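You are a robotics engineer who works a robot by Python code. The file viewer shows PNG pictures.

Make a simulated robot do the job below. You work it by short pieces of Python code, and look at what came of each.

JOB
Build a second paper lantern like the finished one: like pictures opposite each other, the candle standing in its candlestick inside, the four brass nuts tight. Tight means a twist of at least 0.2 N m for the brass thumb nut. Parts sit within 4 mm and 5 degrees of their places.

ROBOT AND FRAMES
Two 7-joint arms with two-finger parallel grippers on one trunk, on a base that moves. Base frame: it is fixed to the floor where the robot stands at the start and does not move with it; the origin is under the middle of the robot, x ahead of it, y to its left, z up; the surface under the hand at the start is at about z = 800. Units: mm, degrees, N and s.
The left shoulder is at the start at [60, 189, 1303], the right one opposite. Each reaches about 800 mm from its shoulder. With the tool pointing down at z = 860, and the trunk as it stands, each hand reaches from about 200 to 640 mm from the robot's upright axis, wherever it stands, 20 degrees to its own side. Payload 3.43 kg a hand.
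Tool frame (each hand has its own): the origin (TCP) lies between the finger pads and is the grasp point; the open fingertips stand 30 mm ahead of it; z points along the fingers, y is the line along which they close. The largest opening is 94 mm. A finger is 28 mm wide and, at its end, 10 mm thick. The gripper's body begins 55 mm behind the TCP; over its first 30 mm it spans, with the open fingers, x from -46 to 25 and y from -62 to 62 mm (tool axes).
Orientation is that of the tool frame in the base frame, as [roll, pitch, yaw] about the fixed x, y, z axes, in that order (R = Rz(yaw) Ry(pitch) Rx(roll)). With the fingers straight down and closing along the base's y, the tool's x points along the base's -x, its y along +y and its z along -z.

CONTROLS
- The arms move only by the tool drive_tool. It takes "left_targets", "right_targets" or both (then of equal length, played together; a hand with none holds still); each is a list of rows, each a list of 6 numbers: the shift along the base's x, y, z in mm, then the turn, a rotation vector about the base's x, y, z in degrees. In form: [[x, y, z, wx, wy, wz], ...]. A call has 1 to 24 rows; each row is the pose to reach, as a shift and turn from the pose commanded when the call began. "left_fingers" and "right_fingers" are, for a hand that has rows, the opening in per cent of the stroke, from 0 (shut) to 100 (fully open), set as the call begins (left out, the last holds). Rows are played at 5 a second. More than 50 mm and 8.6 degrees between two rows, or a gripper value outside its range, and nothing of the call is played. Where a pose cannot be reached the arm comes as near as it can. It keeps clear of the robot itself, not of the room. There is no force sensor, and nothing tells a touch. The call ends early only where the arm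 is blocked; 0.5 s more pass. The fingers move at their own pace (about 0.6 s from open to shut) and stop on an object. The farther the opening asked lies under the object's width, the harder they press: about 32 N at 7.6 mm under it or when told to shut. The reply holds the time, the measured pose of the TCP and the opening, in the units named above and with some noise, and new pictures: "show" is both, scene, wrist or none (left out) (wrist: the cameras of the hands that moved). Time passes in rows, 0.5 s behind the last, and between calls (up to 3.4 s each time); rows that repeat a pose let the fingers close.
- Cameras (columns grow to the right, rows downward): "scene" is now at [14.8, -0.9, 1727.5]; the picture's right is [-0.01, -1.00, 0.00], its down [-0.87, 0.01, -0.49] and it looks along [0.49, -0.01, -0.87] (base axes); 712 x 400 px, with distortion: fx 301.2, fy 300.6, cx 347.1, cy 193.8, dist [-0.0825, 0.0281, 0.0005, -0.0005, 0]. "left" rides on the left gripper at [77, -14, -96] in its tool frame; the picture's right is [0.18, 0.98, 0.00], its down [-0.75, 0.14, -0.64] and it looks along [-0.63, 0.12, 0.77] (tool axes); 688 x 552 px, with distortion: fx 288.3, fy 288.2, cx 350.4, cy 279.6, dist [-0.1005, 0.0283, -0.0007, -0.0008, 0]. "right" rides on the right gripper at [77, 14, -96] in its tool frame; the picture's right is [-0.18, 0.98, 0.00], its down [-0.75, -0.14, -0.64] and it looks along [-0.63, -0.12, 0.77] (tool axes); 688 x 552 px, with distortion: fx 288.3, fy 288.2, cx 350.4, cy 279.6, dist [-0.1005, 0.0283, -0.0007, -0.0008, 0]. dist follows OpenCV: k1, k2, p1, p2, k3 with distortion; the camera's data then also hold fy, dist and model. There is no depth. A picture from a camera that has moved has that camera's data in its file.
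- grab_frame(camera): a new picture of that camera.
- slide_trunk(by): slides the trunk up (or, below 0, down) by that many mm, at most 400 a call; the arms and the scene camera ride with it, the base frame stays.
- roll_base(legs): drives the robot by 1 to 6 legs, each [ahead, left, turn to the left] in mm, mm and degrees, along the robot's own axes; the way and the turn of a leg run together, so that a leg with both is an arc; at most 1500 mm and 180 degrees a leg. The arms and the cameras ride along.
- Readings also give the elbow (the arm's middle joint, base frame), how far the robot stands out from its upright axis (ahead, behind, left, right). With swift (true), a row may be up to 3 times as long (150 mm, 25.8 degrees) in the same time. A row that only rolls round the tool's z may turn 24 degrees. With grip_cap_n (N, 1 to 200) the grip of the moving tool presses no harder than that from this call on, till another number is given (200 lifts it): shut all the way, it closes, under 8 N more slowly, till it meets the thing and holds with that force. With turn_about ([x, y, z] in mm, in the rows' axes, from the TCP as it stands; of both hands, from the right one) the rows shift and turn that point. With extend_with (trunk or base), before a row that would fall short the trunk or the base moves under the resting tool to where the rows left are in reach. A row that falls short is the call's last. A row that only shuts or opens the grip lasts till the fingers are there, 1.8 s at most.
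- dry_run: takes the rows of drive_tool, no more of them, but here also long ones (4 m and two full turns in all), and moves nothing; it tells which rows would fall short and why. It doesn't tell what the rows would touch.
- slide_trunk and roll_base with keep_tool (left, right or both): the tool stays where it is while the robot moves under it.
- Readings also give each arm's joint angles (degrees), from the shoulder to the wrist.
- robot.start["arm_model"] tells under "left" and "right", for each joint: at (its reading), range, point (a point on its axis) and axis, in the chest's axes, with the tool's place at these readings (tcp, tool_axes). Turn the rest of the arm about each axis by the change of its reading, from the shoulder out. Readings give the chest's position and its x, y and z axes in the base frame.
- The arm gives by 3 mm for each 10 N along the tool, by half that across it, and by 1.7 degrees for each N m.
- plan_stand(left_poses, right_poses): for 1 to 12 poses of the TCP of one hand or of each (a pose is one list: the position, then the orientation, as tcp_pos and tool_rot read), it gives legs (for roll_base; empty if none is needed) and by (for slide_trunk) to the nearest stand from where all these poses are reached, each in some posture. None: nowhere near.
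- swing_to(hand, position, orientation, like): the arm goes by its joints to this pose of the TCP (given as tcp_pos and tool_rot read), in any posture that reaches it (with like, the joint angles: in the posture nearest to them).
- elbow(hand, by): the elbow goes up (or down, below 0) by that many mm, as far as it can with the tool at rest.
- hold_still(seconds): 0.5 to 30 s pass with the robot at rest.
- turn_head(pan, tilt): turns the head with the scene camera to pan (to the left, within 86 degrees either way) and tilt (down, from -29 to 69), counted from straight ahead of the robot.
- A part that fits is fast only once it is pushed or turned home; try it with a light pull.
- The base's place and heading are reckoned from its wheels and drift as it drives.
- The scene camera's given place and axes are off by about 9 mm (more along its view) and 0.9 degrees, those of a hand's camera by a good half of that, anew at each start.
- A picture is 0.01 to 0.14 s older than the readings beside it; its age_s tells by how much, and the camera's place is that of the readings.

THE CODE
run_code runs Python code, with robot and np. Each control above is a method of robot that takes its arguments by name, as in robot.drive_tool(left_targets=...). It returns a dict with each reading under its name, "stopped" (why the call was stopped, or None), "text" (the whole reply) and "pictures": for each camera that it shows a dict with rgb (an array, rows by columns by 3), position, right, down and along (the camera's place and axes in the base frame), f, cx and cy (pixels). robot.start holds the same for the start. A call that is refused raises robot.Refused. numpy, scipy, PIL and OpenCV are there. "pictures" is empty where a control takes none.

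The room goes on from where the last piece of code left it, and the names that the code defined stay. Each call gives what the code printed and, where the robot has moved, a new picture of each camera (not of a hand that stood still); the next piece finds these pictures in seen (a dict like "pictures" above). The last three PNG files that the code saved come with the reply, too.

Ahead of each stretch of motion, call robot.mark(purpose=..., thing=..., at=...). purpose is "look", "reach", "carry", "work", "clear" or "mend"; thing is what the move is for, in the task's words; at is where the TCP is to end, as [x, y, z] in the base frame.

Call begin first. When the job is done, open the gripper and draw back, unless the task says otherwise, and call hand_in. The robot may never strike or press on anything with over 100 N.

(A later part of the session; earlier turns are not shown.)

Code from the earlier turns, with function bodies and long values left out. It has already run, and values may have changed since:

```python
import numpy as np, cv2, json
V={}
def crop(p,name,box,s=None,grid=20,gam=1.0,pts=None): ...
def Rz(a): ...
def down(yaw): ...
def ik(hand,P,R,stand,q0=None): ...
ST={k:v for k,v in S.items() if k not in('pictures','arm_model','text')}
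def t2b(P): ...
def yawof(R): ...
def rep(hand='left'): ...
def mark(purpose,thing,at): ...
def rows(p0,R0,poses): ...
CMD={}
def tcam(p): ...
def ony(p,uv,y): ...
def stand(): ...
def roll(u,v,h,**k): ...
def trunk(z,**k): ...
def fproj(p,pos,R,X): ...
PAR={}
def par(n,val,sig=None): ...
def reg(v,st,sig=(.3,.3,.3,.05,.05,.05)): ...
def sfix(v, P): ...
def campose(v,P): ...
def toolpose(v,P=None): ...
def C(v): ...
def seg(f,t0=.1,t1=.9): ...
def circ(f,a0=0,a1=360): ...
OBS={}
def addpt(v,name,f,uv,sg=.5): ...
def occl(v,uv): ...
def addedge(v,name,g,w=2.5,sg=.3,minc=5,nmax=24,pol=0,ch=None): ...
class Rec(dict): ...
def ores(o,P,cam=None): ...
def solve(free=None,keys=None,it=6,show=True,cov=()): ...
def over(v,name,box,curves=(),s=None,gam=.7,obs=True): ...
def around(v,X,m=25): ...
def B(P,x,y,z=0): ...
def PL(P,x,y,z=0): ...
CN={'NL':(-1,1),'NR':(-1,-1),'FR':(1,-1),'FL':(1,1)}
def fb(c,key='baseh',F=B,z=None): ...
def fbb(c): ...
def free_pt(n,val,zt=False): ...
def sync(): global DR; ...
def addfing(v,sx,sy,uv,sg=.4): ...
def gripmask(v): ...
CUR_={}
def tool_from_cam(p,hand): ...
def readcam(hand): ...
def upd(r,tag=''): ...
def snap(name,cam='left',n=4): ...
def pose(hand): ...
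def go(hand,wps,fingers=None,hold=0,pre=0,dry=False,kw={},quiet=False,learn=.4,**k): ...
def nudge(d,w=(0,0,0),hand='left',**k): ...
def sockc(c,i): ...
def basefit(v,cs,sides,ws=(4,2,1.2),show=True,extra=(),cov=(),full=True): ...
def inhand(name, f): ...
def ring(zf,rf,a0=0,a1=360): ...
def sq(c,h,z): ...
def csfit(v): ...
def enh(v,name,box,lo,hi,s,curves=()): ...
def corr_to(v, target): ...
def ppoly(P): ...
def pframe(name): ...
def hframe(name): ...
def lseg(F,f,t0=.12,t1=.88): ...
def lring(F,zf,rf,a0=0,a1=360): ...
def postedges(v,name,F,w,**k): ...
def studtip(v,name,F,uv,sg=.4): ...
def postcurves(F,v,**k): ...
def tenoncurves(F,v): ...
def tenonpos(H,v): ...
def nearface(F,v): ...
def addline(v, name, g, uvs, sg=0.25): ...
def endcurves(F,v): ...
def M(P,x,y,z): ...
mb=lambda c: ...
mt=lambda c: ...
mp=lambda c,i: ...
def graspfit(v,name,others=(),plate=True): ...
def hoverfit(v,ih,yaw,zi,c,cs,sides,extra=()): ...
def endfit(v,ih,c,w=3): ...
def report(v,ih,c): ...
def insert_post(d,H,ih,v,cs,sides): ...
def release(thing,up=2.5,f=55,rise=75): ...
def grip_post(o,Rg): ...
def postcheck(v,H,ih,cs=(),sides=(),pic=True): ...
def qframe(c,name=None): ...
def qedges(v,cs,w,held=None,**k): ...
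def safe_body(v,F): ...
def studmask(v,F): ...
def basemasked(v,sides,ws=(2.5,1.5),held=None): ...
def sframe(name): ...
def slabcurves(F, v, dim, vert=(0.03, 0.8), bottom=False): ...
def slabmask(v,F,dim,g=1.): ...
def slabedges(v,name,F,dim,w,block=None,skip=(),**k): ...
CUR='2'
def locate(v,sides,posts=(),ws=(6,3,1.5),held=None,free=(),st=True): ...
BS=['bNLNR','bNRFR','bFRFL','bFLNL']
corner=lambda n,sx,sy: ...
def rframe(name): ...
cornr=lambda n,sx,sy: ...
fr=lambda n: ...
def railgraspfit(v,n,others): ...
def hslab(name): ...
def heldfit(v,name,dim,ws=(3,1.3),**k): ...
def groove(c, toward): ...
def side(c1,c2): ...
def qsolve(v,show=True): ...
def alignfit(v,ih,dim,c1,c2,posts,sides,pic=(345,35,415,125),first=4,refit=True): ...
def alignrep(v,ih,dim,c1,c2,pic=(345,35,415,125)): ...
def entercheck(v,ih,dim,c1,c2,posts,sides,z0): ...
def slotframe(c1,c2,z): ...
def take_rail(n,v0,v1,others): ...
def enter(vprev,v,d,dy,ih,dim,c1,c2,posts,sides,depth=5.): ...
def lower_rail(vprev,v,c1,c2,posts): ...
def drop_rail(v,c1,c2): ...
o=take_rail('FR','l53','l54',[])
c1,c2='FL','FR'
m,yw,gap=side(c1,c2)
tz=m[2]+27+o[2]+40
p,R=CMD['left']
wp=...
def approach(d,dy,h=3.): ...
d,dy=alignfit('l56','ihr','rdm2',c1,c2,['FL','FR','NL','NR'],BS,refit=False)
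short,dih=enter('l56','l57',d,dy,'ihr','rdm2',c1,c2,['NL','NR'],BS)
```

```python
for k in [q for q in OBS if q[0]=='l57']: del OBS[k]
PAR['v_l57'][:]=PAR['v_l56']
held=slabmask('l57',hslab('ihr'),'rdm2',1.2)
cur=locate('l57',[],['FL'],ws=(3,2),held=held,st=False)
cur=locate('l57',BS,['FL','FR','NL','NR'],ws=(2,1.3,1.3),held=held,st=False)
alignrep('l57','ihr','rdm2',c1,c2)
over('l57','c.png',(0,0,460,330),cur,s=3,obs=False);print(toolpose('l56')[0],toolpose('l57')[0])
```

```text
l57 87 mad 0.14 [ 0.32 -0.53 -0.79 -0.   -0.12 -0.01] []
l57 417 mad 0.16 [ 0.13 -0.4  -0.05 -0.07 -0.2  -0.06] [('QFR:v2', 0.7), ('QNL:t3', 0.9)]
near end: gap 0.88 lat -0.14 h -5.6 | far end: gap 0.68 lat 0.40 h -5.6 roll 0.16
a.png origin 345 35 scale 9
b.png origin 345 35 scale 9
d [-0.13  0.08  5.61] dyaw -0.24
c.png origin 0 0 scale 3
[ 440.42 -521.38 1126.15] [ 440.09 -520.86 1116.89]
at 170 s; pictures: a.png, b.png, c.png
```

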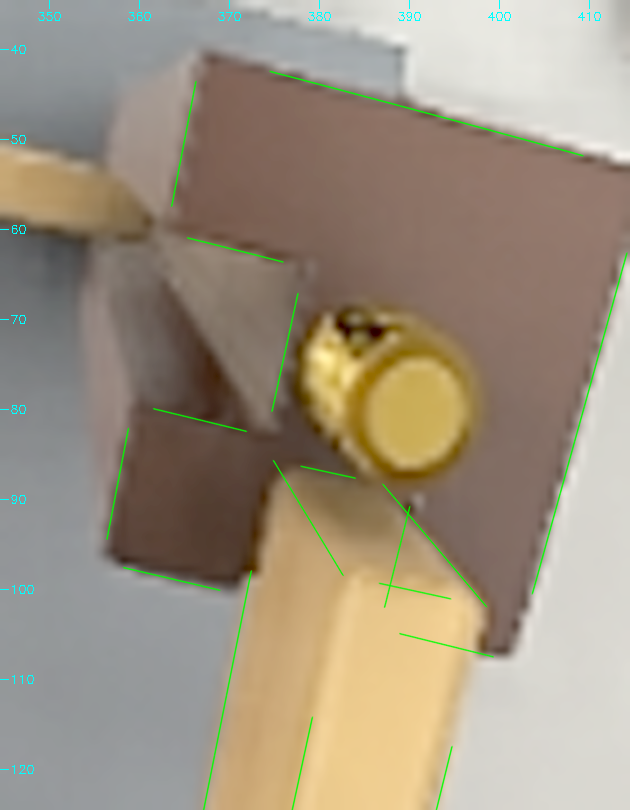

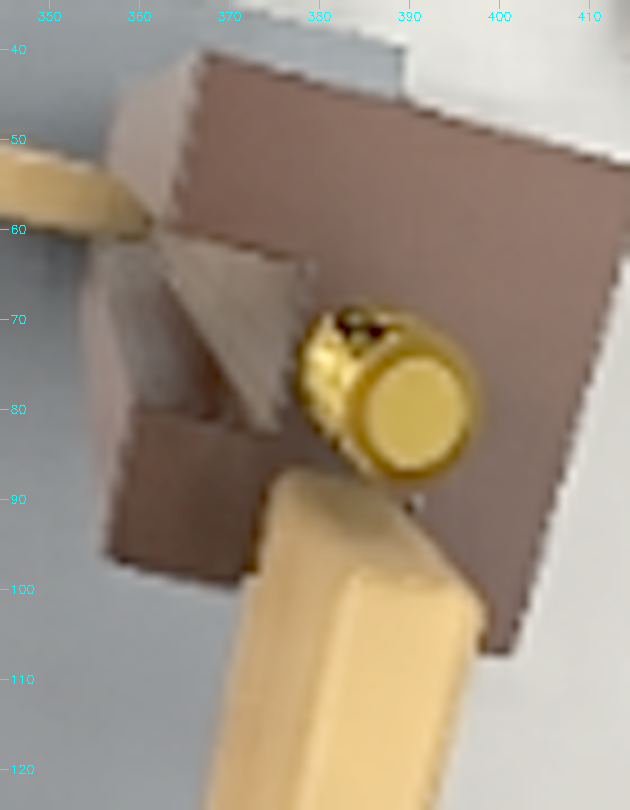

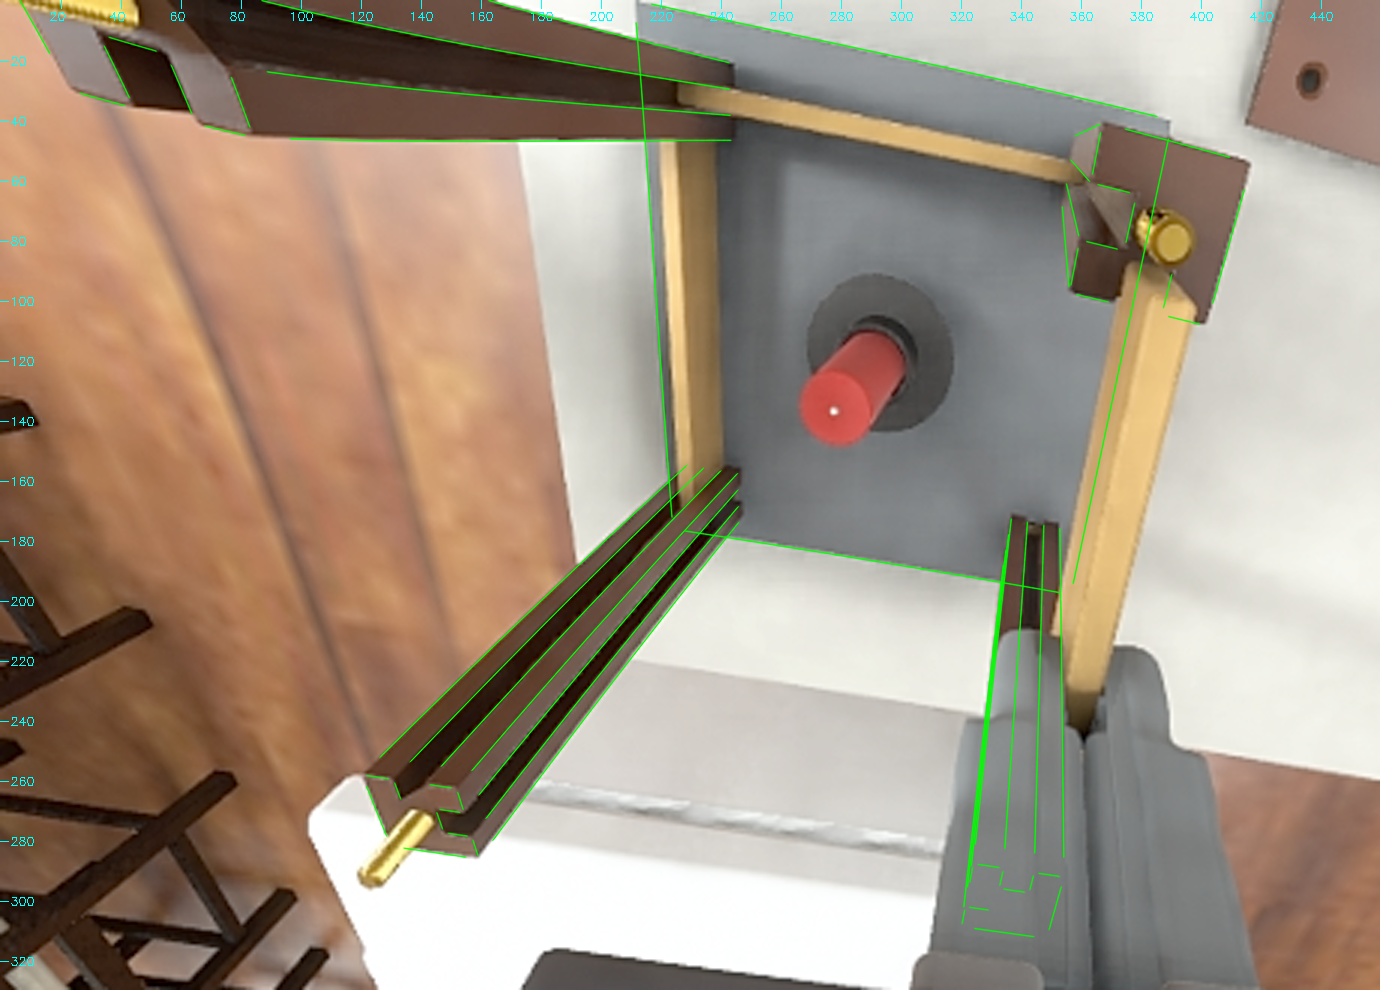

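```python
s_=lower_rail('l57','l58',c1,c2,['NL','NR']);print(s_, pose('left')[0],CMD['left'][0])
```

```text
l58 171 mad 0.18 [-0.08  1.    1.29 -0.01 -0.09 -0.04] [('bNLNR', -0.9), ('QNL:v7', 1.6), ('QNR:t3', 3.1)]
short by 0.18
near end: gap 2.07 lat -0.04 h -98.7 | far end: gap -0.51 lat 0.53 h -98.9 roll 0.16
d [-0.25  0.96 98.82] dyaw -0.25
a.png origin 345 35 scale 5
0.1785985036308375 [ 439.55 -522.01 1023.07] [ 440.17 -520.54 1022.48]
at 172 s; pictures: scene, left, a.png
```

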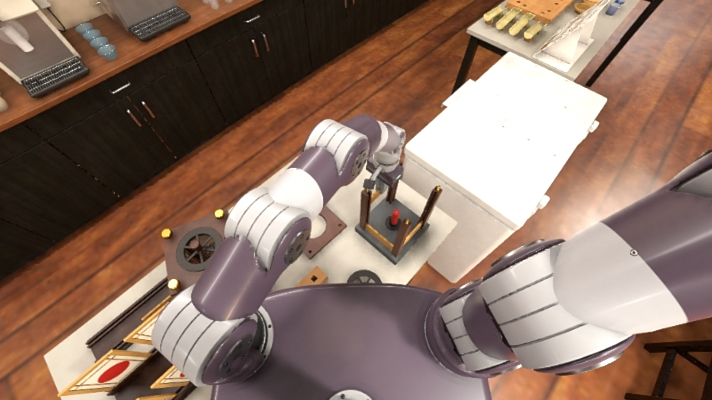

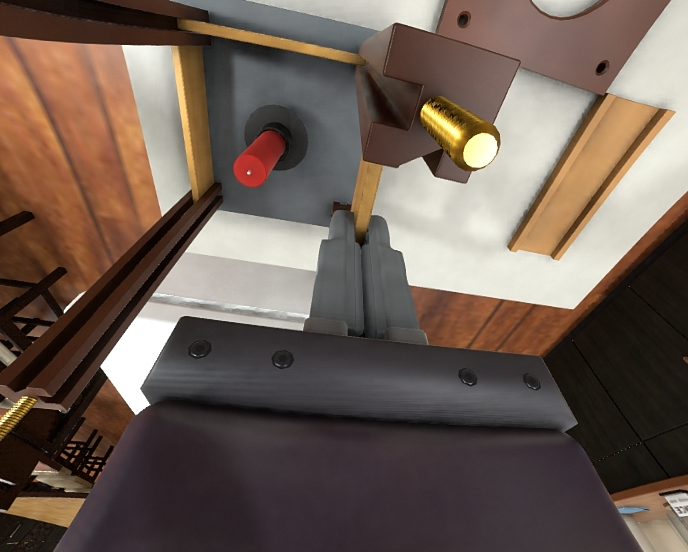

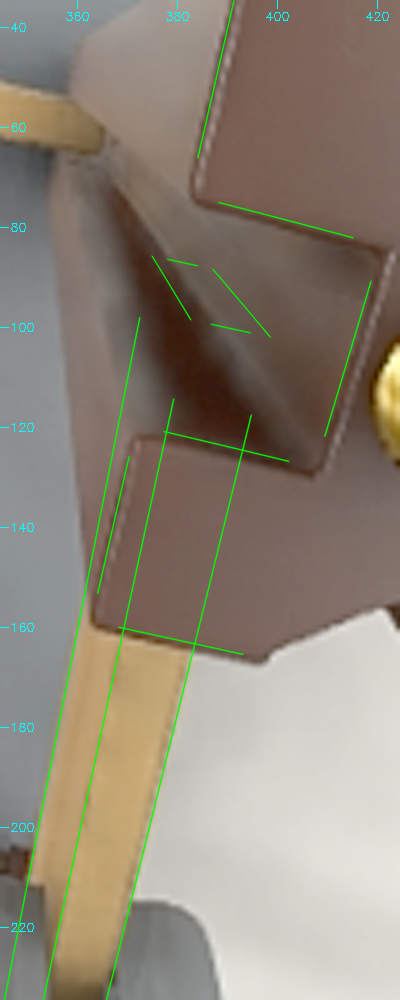

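```python
drop_rail('l59',c1,c2)
```

```text
a.png origin 310 130 scale 6
at 173 s; pictures: scene, left, a.png
```

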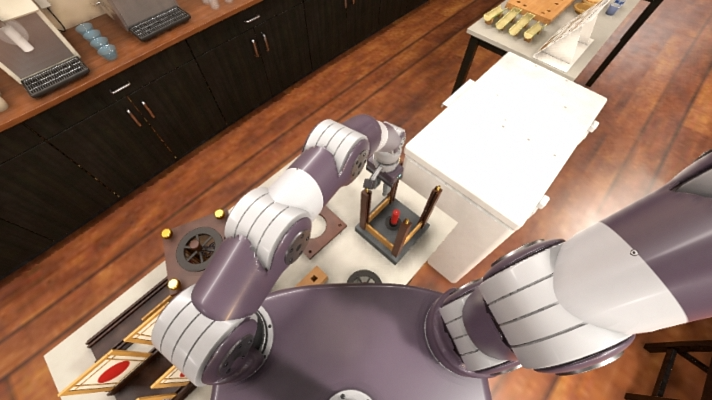

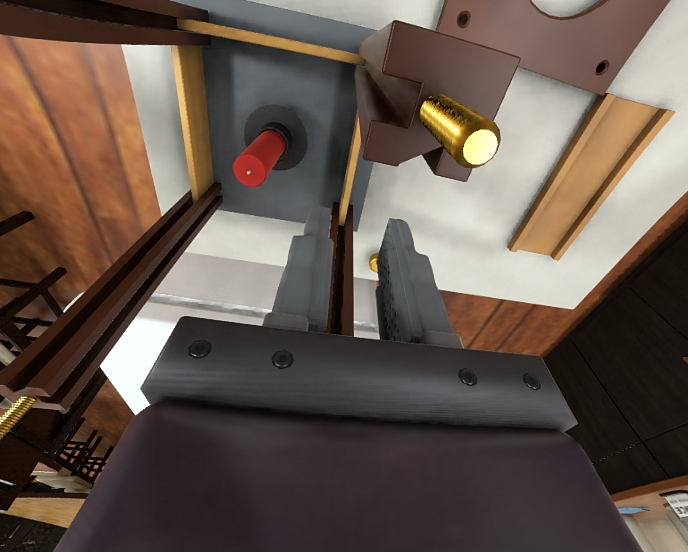

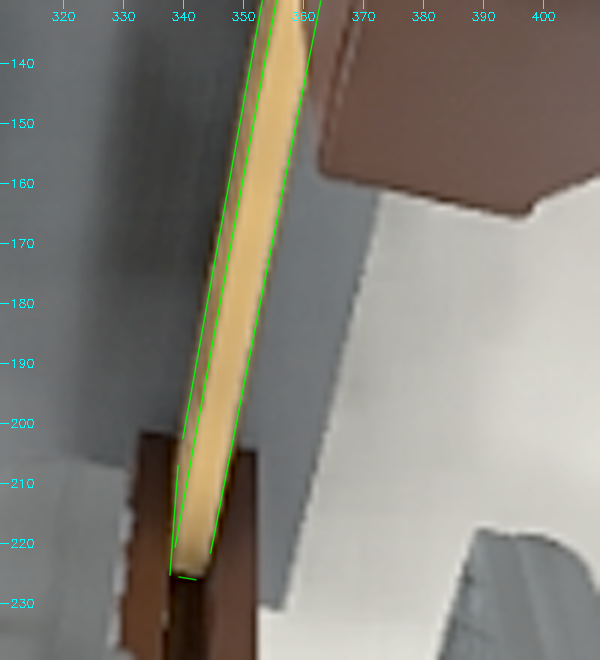

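```python
a=PAR['r_NR'];p,R=CMD['left']
mark('reach','rail',[a[0],a[1],861])
wp=[(p+[0,0,140],R),((530,-260,1182),down(-20)),((675,70,1180),down(68)),((a[0],a[1],1140),down(a[2])),((a[0],a[1],890),down(a[2]))]
go('left',wp,step=48,astep=8.2,blend=40)
o,Rg=railgraspfit('l60','NR',[])
```

```text
left t=181.1 pos [715.31 181.66 889.55] yaw 89.58 zaxis [-0.25  0.14] w 27.8 q [71.3, 72.1, 25.8, 65.9, -1.1, 16.3, 64.7] chest z 1352.4
   off cmd [-1.58  0.71 -0.45] [ 0.14  0.25 -0.16]
l60 38 mad 0.17 [ 0.3  -0.11  0.5   0.01 -0.   -0.02] []
tool [714.8  182.02 889.78] rail in tool [ 1.19 -2.27 44.75] yaw 89.6542999545375 tilt [-0.22  0.18]
a.png origin 300 0 scale 3
at 181 s; pictures: scene, left, a.png
```

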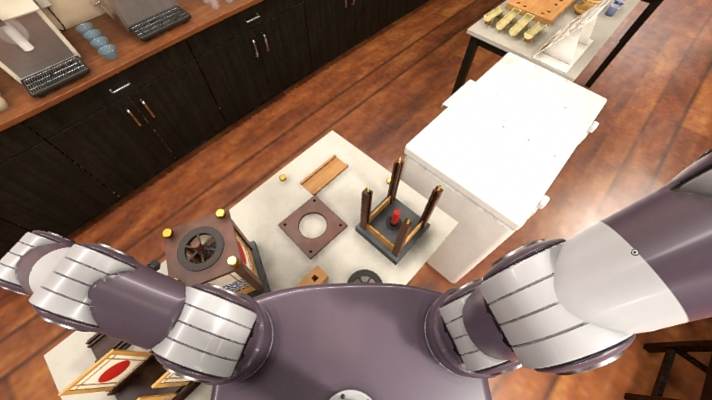

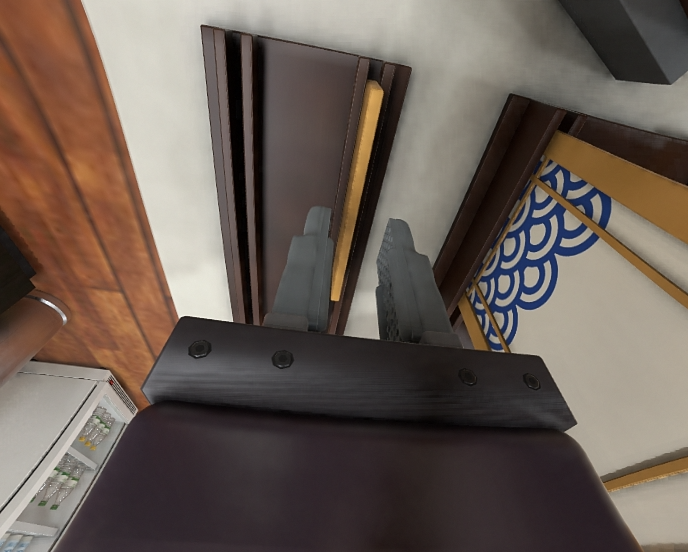

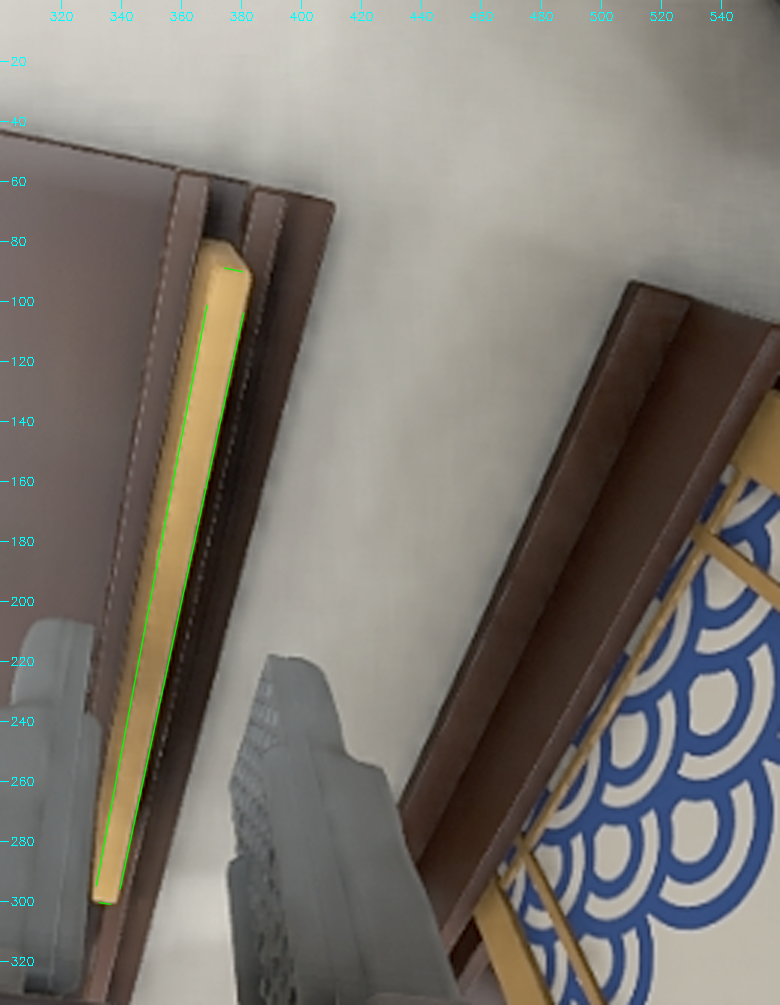

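```python
for k in[q for q in OBS if q[1].startswith('ihr')]: del OBS[k]
o=take_rail('NR','l60','l61',[])
c1,c2='NR','FR'
m,yw,gap=side(c1,c2);tz=m[2]+27+o[2]+40;print(m,yw,gap,tz)
p,R=CMD['left']
mark('carry','rail',[m[0],m[1],1024])
u,v_,h=stand();Q2=(159,-216);sh=np.array([Q2[0]-u,Q2[1]-v_,0])
wp=[(p+[0,0,90],R),((715,175,1175),down(88)),((660,50,1192),down(70)),((490,-230,1190),down(25)),(np.r_[m[:2],1172]-sh+[0,12,0],down(yw))]
if 4<ST['left_width']<6:
    go('left',wp,step=48,astep=8.2,blend=45)
    roll(Q2[0],Q2[1],h)
    par('st_3',PAR['st_'+CUR].copy(),[6,6,.8]);CUR='3';sync()
    snap('l62');heldfit('l62','ihr','rdm2',vert=(.05,.95),bottom=True,skip=('v2','t2','t1'))
    cur=list(CUR_[k] for k in BS)
    for c in CN: cur+=list(postcurves(qframe(c),'l62').values())
    over('l62','a.png',(200,0,688,330),cur,s=3,obs=False)
```

```text
l61 38 mad 0.15 [ 0.27  0.48 -0.1  -0.   -0.   -0.02] []
tool [718.09 180.91 862.04] rail in tool [ 0.02  1.16 17.02] yaw 89.69970978131786 tilt [-0.13  0.15]
a.png origin 300 0 scale 3
width 4.8
[ 369.92 -588.62 1067.06] -0.5115030579580017 132.0045331520491 1151.081809220543
left t=189.3 pos [ 379.36 -454.34 1173.24] yaw -0.43 zaxis [ 0.21 -0.06] w 4.8 q [-40.3, 34.8, 18.9, 82.2, -0.2, 44.0, 85.4] chest z 1354.0
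   off cmd [ 0.01 -0.46  1.24] [-0.06 -0.21  0.08]
leg [80.7, -93.0, 0.0]
stand [ 156.84 -211.88  -45.35]
left t=191.2 pos [ 370.47 -578.64 1173.67] yaw -0.36 zaxis [ 0.19 -0.08] w 4.8 q [-40.3, 34.7, 18.9, 82.2, -0.2, 44.0, 85.3] chest z 1351.4
ihr [-0.26  0.2  17.05 -0.08  0.41 -0.08] [('ihr:t0', 5, -0.0), ('ihr:v1', 8, 0.16), ('ihr:b1', 3, -0.39), ('ihr:b2', 8, 0.1)]
a.png origin 200 0 scale 3
at 191 s; pictures: scene, right, left, a.png
```

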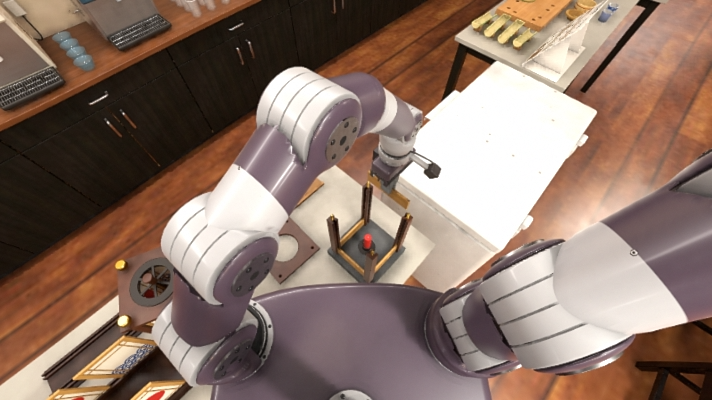

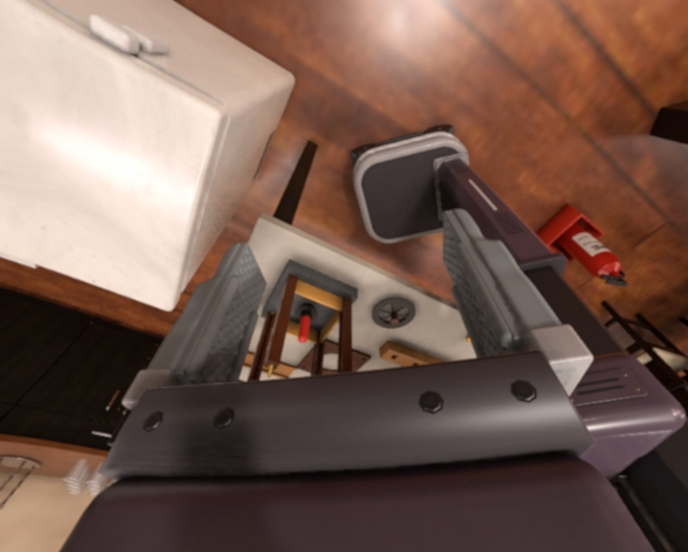

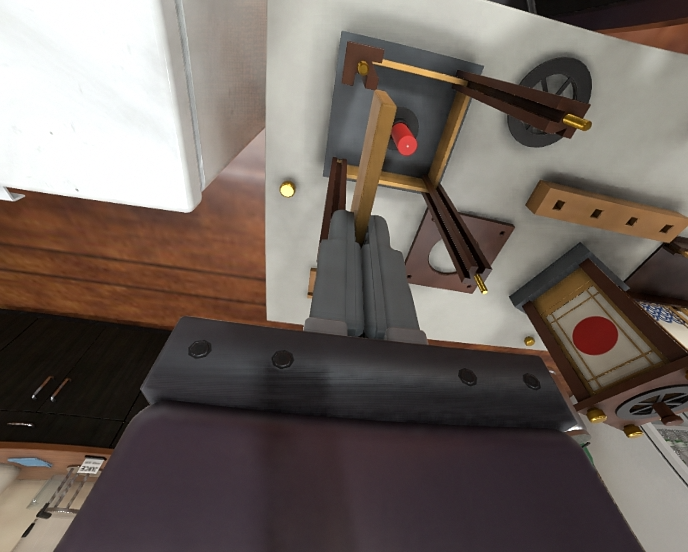

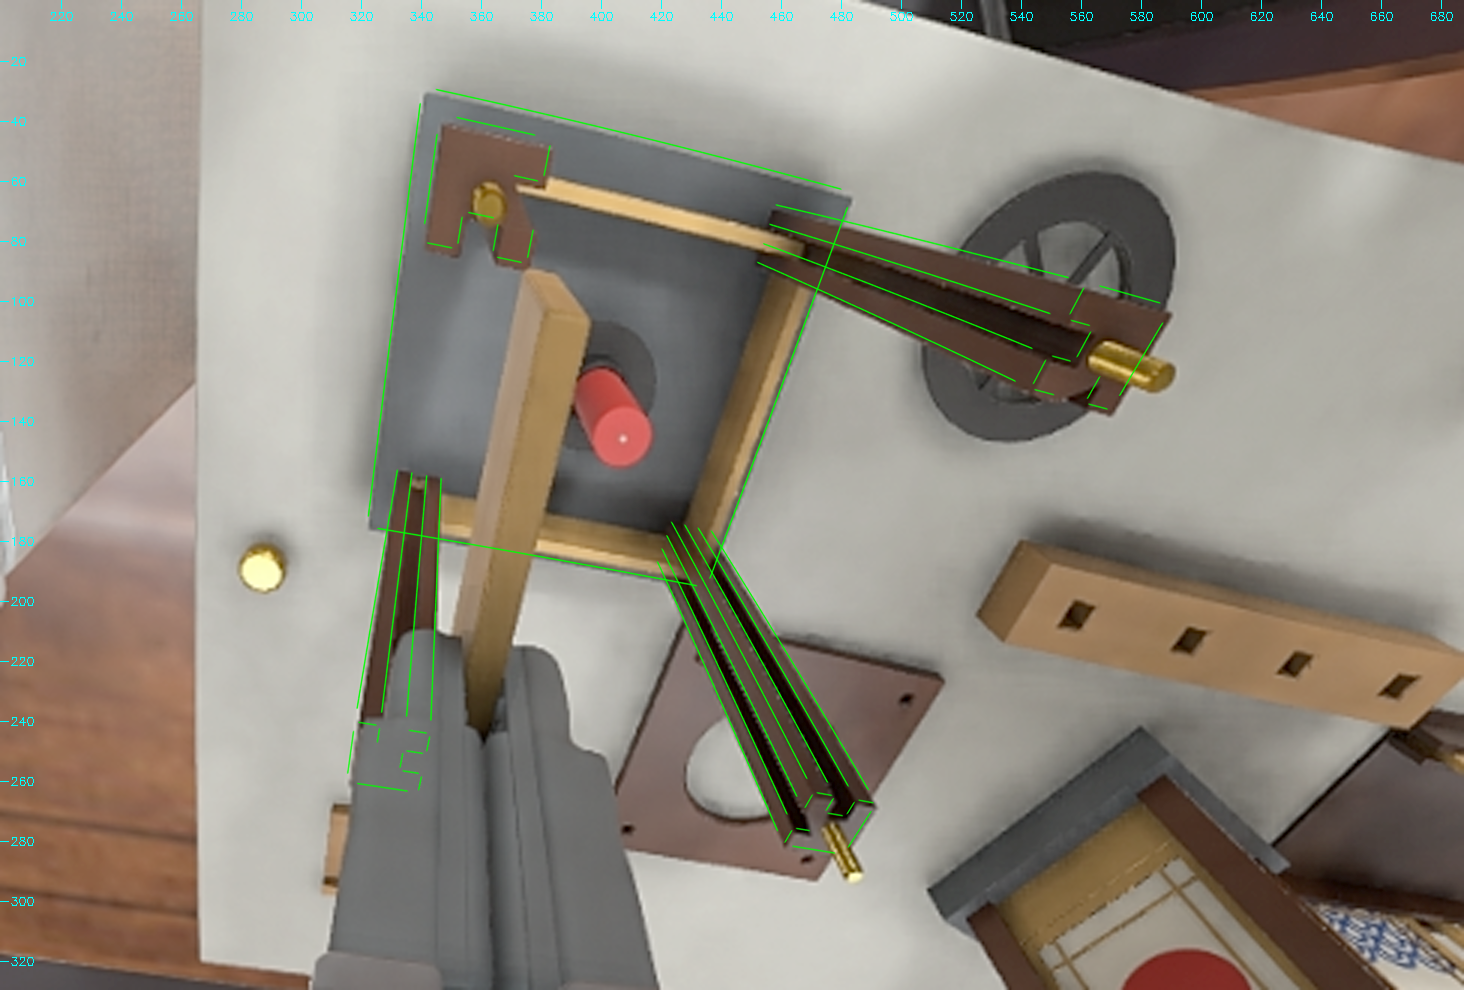

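```python
held=slabmask('l62',hslab('ihr'),'rdm2',1.2)
cur=locate('l62',['bNLNR','bNRFR','bFLNL'],['NR','NL','FL','FR'],ws=(4,3,2,1.3),held=held)
qsolve('l62');sync();CMD['left']=pose('left')
d,dy=alignrep('l62','ihr','rdm2',c1,c2,(335,35,405,125));print(toolpose('l62')[0],pose('left')[0],PAR['st_3'])
```

```text
l62 411 mad 0.14 [-0.01 -0.01 -0.99  0.05  0.09 -0.  ] [('QNR:t4', 0.7), ('QNR:t11', 1.0)]
st_3 [1.66 1.74 0.44] +- [0.55 0.55 0.06]
l62 411 mad 0.16 [-0.01 -0.01 -1.08  0.08  0.09 -0.  ] [('QNR:t4', 0.7), ('QNR:t11', 0.8)]
QNL [0.1  0.23 0.26 0.15 0.   0.21] +- [0.06 0.06 0.07 0.07 0.05 0.06]
QNR [-0.09  1.15  0.26 -0.24 -0.18 -0.11] +- [0.06 0.07 0.07 0.05 0.09 0.07]
QFR [-0.4   0.26 -0.11 -0.55  0.26 -0.56] +- [0.09 0.08 0.08 0.06 0.07 0.07]
QFL [-0.49 -0.07  0.21 -0.24 -0.15 -0.93] +- [0.07 0.06 0.07 0.07 0.05 0.07]
near end: gap 1.37 lat 8.16 h 48.8 | far end: gap 0.15 lat 8.74 h 48.6 roll -0.03
a.png origin 335 35 scale 9
b.png origin 335 35 scale 9
d [ -0.81  -8.44 -48.7 ] dyaw -0.25
[ 370.66 -580.35 1172.82] [ 369.98 -580.04 1173.67] [1.7  1.64 0.43]
at 191 s; pictures: a.png, b.png
```

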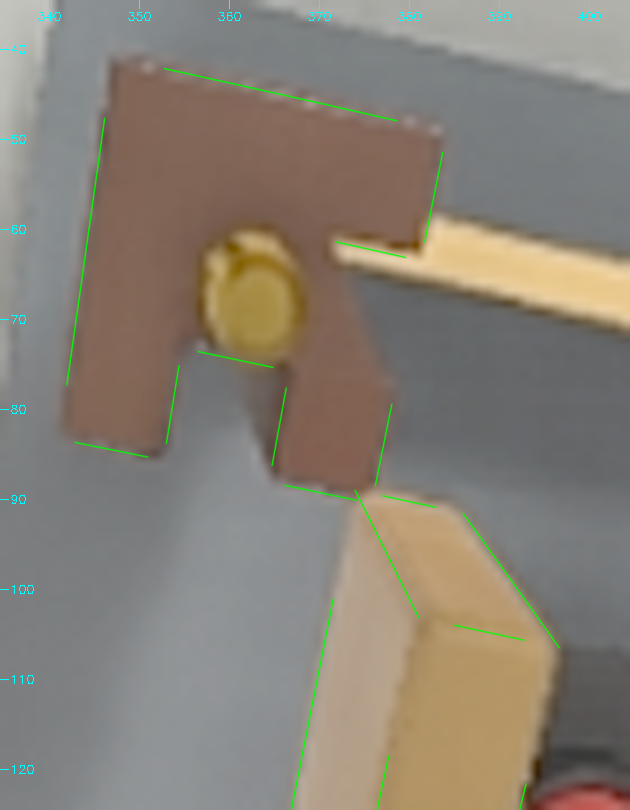

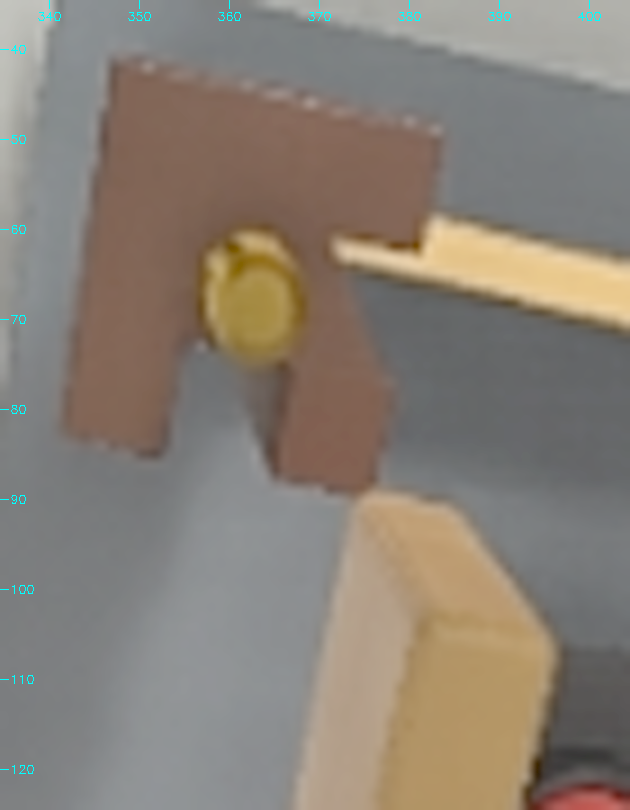

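```python
nudge([d[0],d[1],d[2]+25],(0,0,dy),step=12,quiet=True)
snap('l63');d,dy=alignfit('l63','ihr','rdm2',c1,c2,['NR','NL','FL','FR'],['bNLNR','bNRFR','bFLNL'],refit=False,pic=None,first=3)
if np.abs(d[:2]).max()<2.5:
    approach(d,dy)
    snap('l64');d,dy=alignfit('l64','ihr','rdm2',c1,c2,['NR','NL','FL','FR'],['bNLNR','bNRFR','bFLNL'],refit=False,first=3)
```

```text
l63 389 mad 0.15 [ 1.48  2.81 -0.56 -0.06 -0.01  0.01] [('QNR:t11', 0.7)]
near end: gap 0.68 lat 1.81 h 26.1 | far end: gap 0.83 lat 2.37 h 25.9 roll 0.05
d [ -0.01  -2.09 -25.99] dyaw -0.25
l64 394 mad 0.16 [ 0.69  1.85 -0.89 -0.11 -0.01 -0.03] [('QNR:t11', 0.9)]
near end: gap 1.26 lat 0.87 h 3.4 | far end: gap 0.26 lat 0.35 h 3.1 roll 0.03
a.png origin 345 35 scale 9
b.png origin 345 35 scale 9
d [-0.52 -0.61 -3.26] dyaw 0.23
at 194 s; pictures: scene, left, a.png, b.png
```

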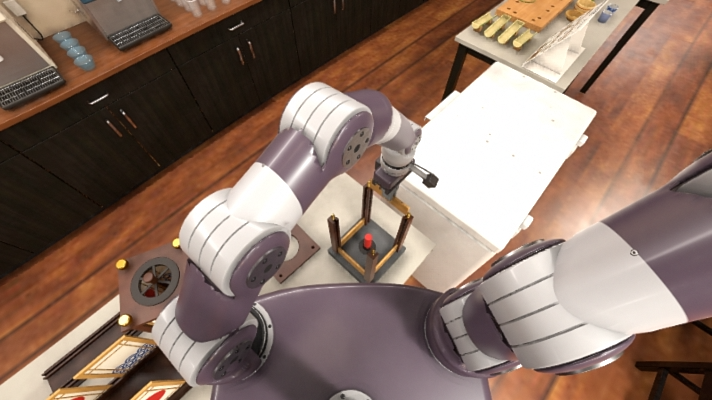

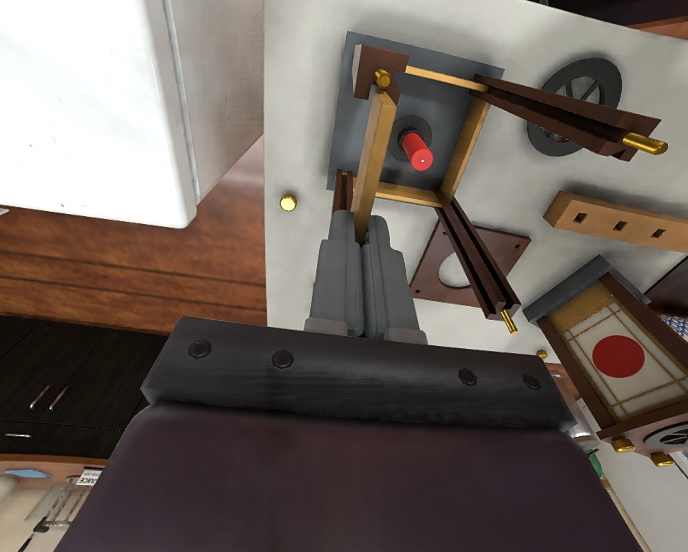

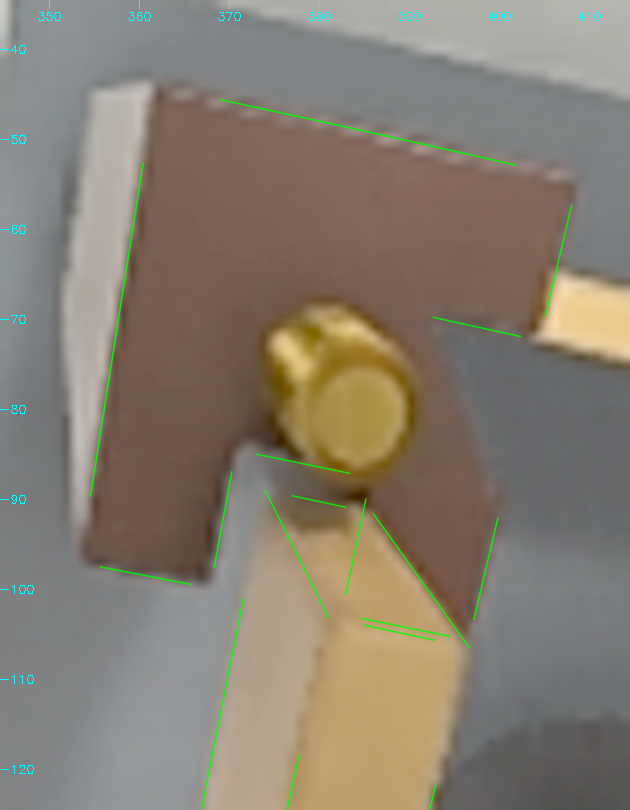

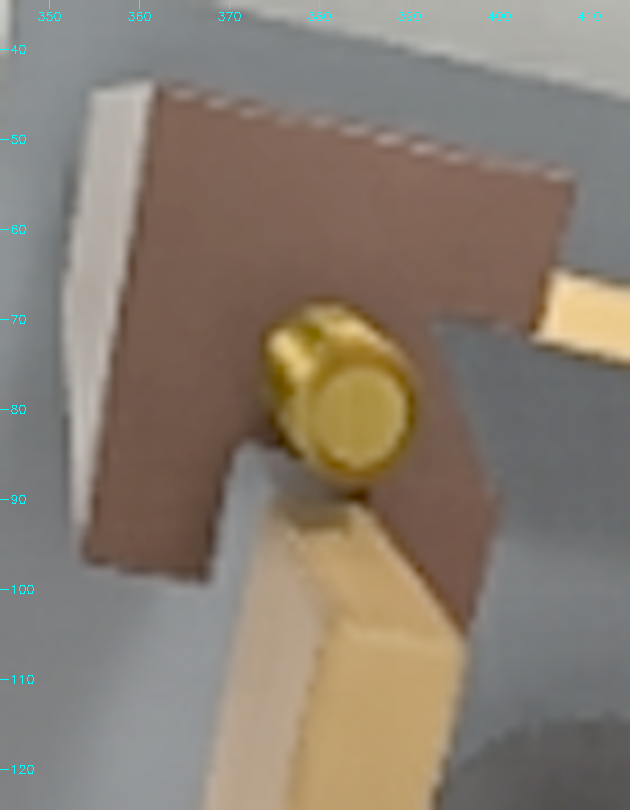

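```python
SB=['bNLNR','bNRFR','bFLNL']
short,dih=enter('l64','l65',d,dy,'ihr','rdm2',c1,c2,['NL','FL'],SB);print(short,dih)
```

```text
l65 316 mad 0.12 [ 1.21  2.61  0.34 -0.05  0.02  0.11] [('QNL:t3', 2.7)]
short by -0.08
near end: gap 0.95 lat -0.70 h -4.9 | far end: gap 0.57 lat -1.04 h -5.2 roll 0.0
d [-0.17  0.87  5.08] dyaw 0.15
a.png origin 345 35 scale 5
ihtmp [-0.29  0.19 17.06 -0.08  0.35 -0.08] [('ihtmp:t0', 5, -0.06), ('ihtmp:t1', 3, 0.09), ('ihtmp:v1', 5, 0.01)]
-0.08015635740434846 [-0.03 -0.01  0.01 -0.   -0.06 -0.  ]
at 195 s; pictures: scene, left, a.png
```

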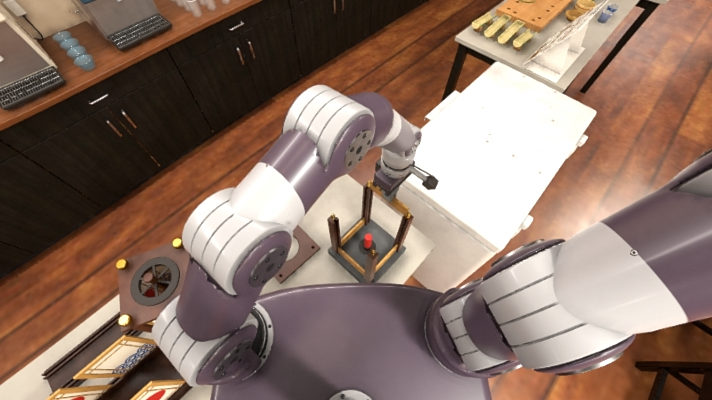

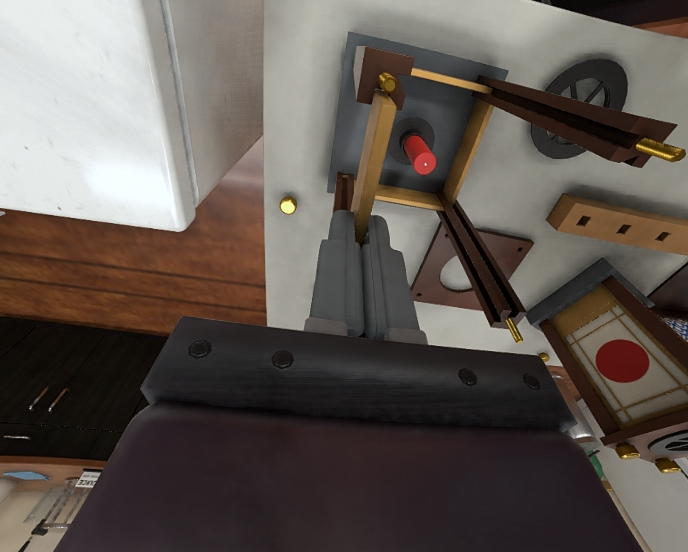

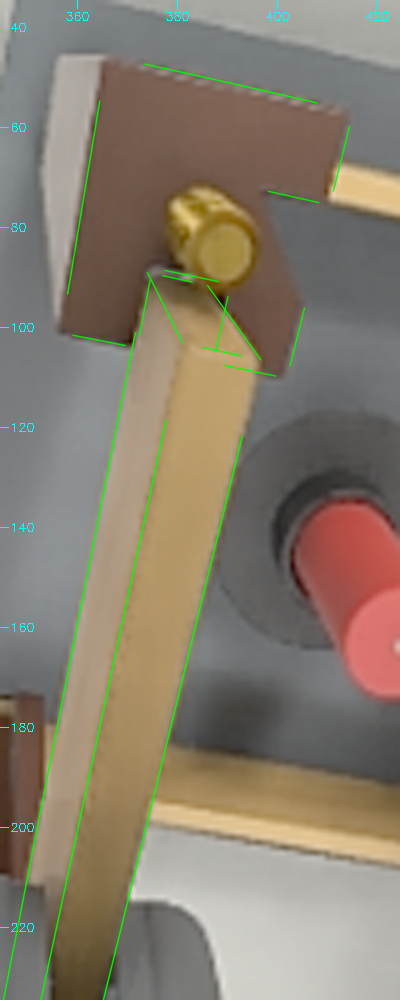

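```python
s_=lower_rail('l65','l66',c1,c2,['NL','FL']);print(s_, pose('left')[0],CMD['left'][0])
if abs(s_)<2 and abs(pose('left')[0][2]-CMD['left'][0][2])<2.5: drop_rail('l67',c1,c2)
```

```text
l66 178 mad 0.19 [ 1.46  2.67 -0.22 -0.11 -0.03  0.11] [('bFRFL', 0.8)]
short by -1.03
near end: gap 0.78 lat -0.28 h -101.5 | far end: gap 0.74 lat -0.59 h -101.7 roll -0.04
d [  0.26   0.43 101.65] dyaw 0.14
a.png origin 345 35 scale 5
-1.0316226161844497 [ 367.75 -591.24 1022.43] [ 368.37 -590.59 1023.18]
a.png origin 310 130 scale 6
at 198 s; pictures: scene, left, a.png
```

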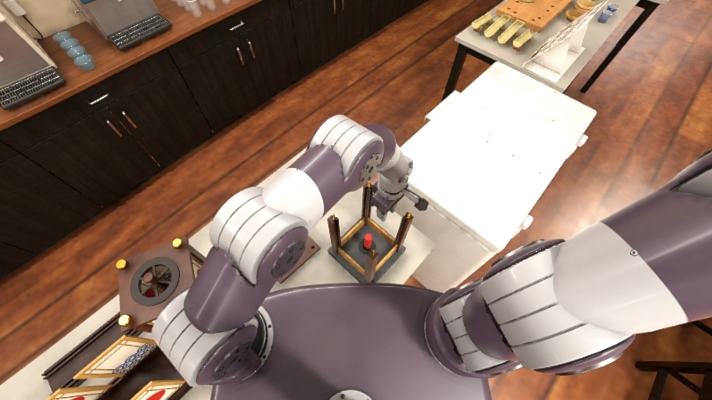

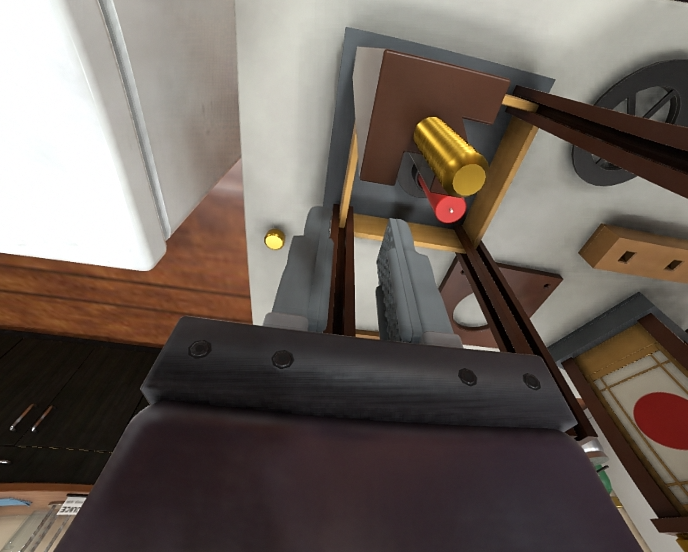

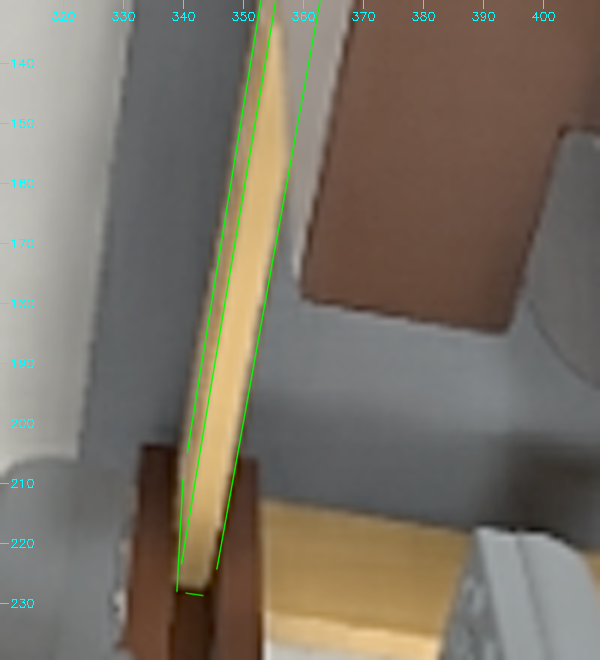

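```python
u,v_,h=stand();print(u,v_,h,ST['trunk travel left (down, up)'],ST['chest position'])
S_=(u,v_,h,1415)
for n,P_,y_ in [('sun1',(476,180,1015),90),('sun1 hi',(476,180,1335),90),('wav2',(615,180,1015),90),('wav2 hi',(615,180,1335),90),('wav3',(476,339,1015),90),('wav3 hi',(476,339,1250),90),('sun4',(615,339,1015),90),('sun4 hi',(615,339,1150),90),('mid',(560,-100,1335),45),('mid',(520,-100,1335),45),('mid2',(480,-280,1335),0),('right',(370,-589,1310),0),('right',(370,-575,1320),0),('far',(440,-519,1320),-90),('near',(300,-519,1320),-90),('left',(370,-449,1320),0),('rightlow',(370,-589,1083),0)]:
    print(n,ik('left',P_,down(y_),S_))
crop(V['l44'],'a.png',(0,0,688,552),2)
```

```text
155.89790598302645 -213.2931123243314 -45.27330337607408 [-925.0, 65.0] [203.9, -176.7, 1351.6]
sun1 (np.float64(0.0), array([110.,  49.,  39.,  87.,  -1.,   4.,  27.]))
sun1 hi (np.float64(0.0), array([110.,   6.,  18., 109.,  -0.,  46.,  26.]))
wav2 (np.float64(0.0), array([92., 60., 29., 74., -0., 18., 43.]))
wav2 hi (np.float64(0.0), array([92., 20., 15., 91., -0., 54., 43.]))
wav3 (np.float64(0.0), array([118.,  75.,  10.,  64.,  -0.,  31.,  18.]))
wav3 hi (np.float64(0.0), array([118.,  40.,  15.,  75.,  -0.,  51.,  18.]))
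sun4 (np.float64(0.0), array([104.,  91.,  -1.,  42.,  -0.,  48.,  32.]))
sun4 hi (np.float64(0.0), array([104.,  69.,   1.,  59.,  -0.,  51.,  32.]))
mid (np.float64(0.0), array([ 51., -11.,  19., 131.,  -0.,  40.,  40.]))
mid (np.float64(0.0), array([ 52., -17.,  18., 139.,  -0.,  40.,  38.]))
mid2 (np.float64(0.0), array([ -1., -13.,  19., 134.,   0.,  40.,  47.]))
right (np.float64(0.0), array([-40.,  42.,  -6.,  89.,   0.,  55.,  85.]))
right (np.float64(0.0), array([-40.,  36.,   0.,  89.,   0.,  55.,  85.]))
far (np.float64(0.0), array([-29.,  21.,  17.,  92.,   0.,  51., -15.]))
near (np.float64(0.0), array([-49.,  18.,  17.,  95.,   0.,  49.,   4.]))
left (np.float64(0.0), array([-38.,   7.,  20., 111.,   0.,  43.,  83.]))
rightlow (np.float64(0.0), array([-40.,  57.,  21.,  69.,   0.,  32.,  85.]))
a.png origin 0 0 scale 2
at 198 s; pictures: a.png
```

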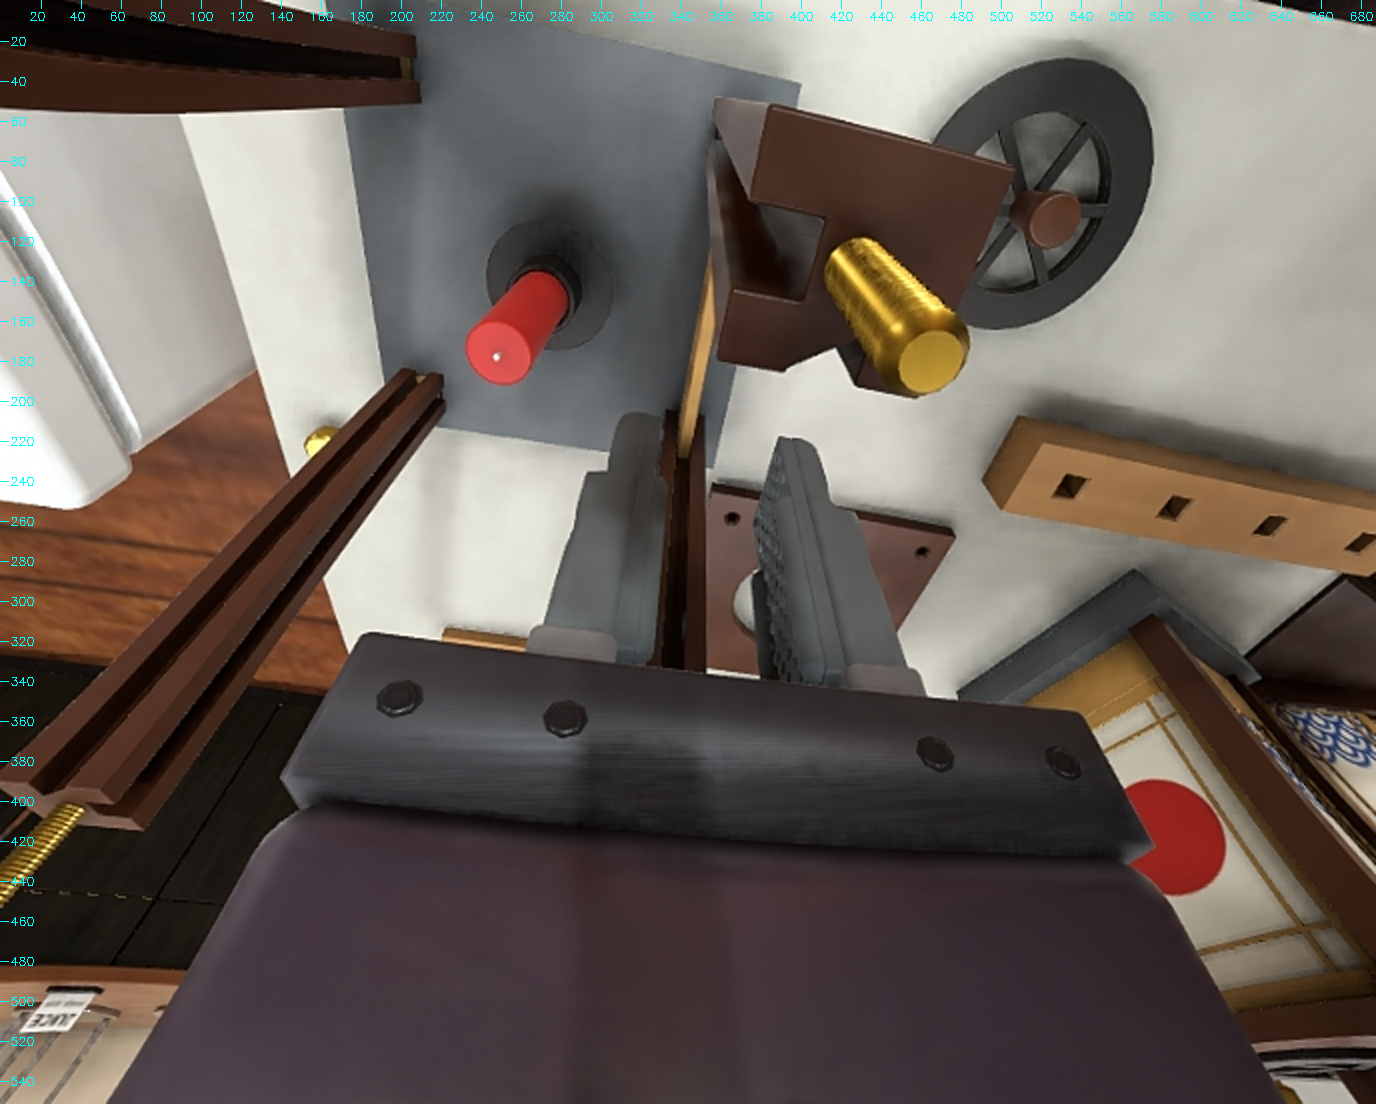

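```python
trunk(1414.5)
par('pz',[999.0],[3]);
PN={'S1':(476.9,179.8),'W2':(615,180),'W3':(476,339),'S4':(615,339)}
for n,xy in PN.items(): par('p_'+n,[xy[0],xy[1],999,0,0,89.8],[5,5,2,.5,2,1])
a=PAR['p_S1'];p,R=CMD['left']
mark('reach','sun panel',[a[0],a[1],1015])
wp=[(np.r_[p[:2],1150],R),((510,-300,1175),down(25)),((545,-80,1175),down(55)),((490,130,1160),down(85)),((a[0],a[1],1110),down(a[5])),((a[0],a[1],1048),down(a[5]))]
go('left',wp,step=48,astep=8.2,blend=40)
snap('l68');F=sframe('p_S1')
over('l68','a.png',(300,0,460,335),list(slabcurves(F,'l68','pdm',vert=(0,1),bottom=True).values()),s=4,obs=False)
```

```text
left t=198.9 pos [ 367.92 -590.39 1085.4 ] yaw -0.78 zaxis [0.17 0.12] w 27.8 q [-40.6, 55.5, 22.9, 70.1, -0.3, 31.6, 85.3] chest z 1415.6
left t=203.8 pos [ 475.67  180.89 1048.31] yaw 90.20 zaxis [0.37 0.03] w 27.8 q [110.5, 40.4, 43.0, 88.8, 1.3, 7.8, 23.5] chest z 1410.9
   off cmd [-1.23  1.09  0.31] [ 0.03 -0.37  0.4 ]
a.png origin 300 0 scale 4
at 204 s; pictures: scene, right, left, a.png
```

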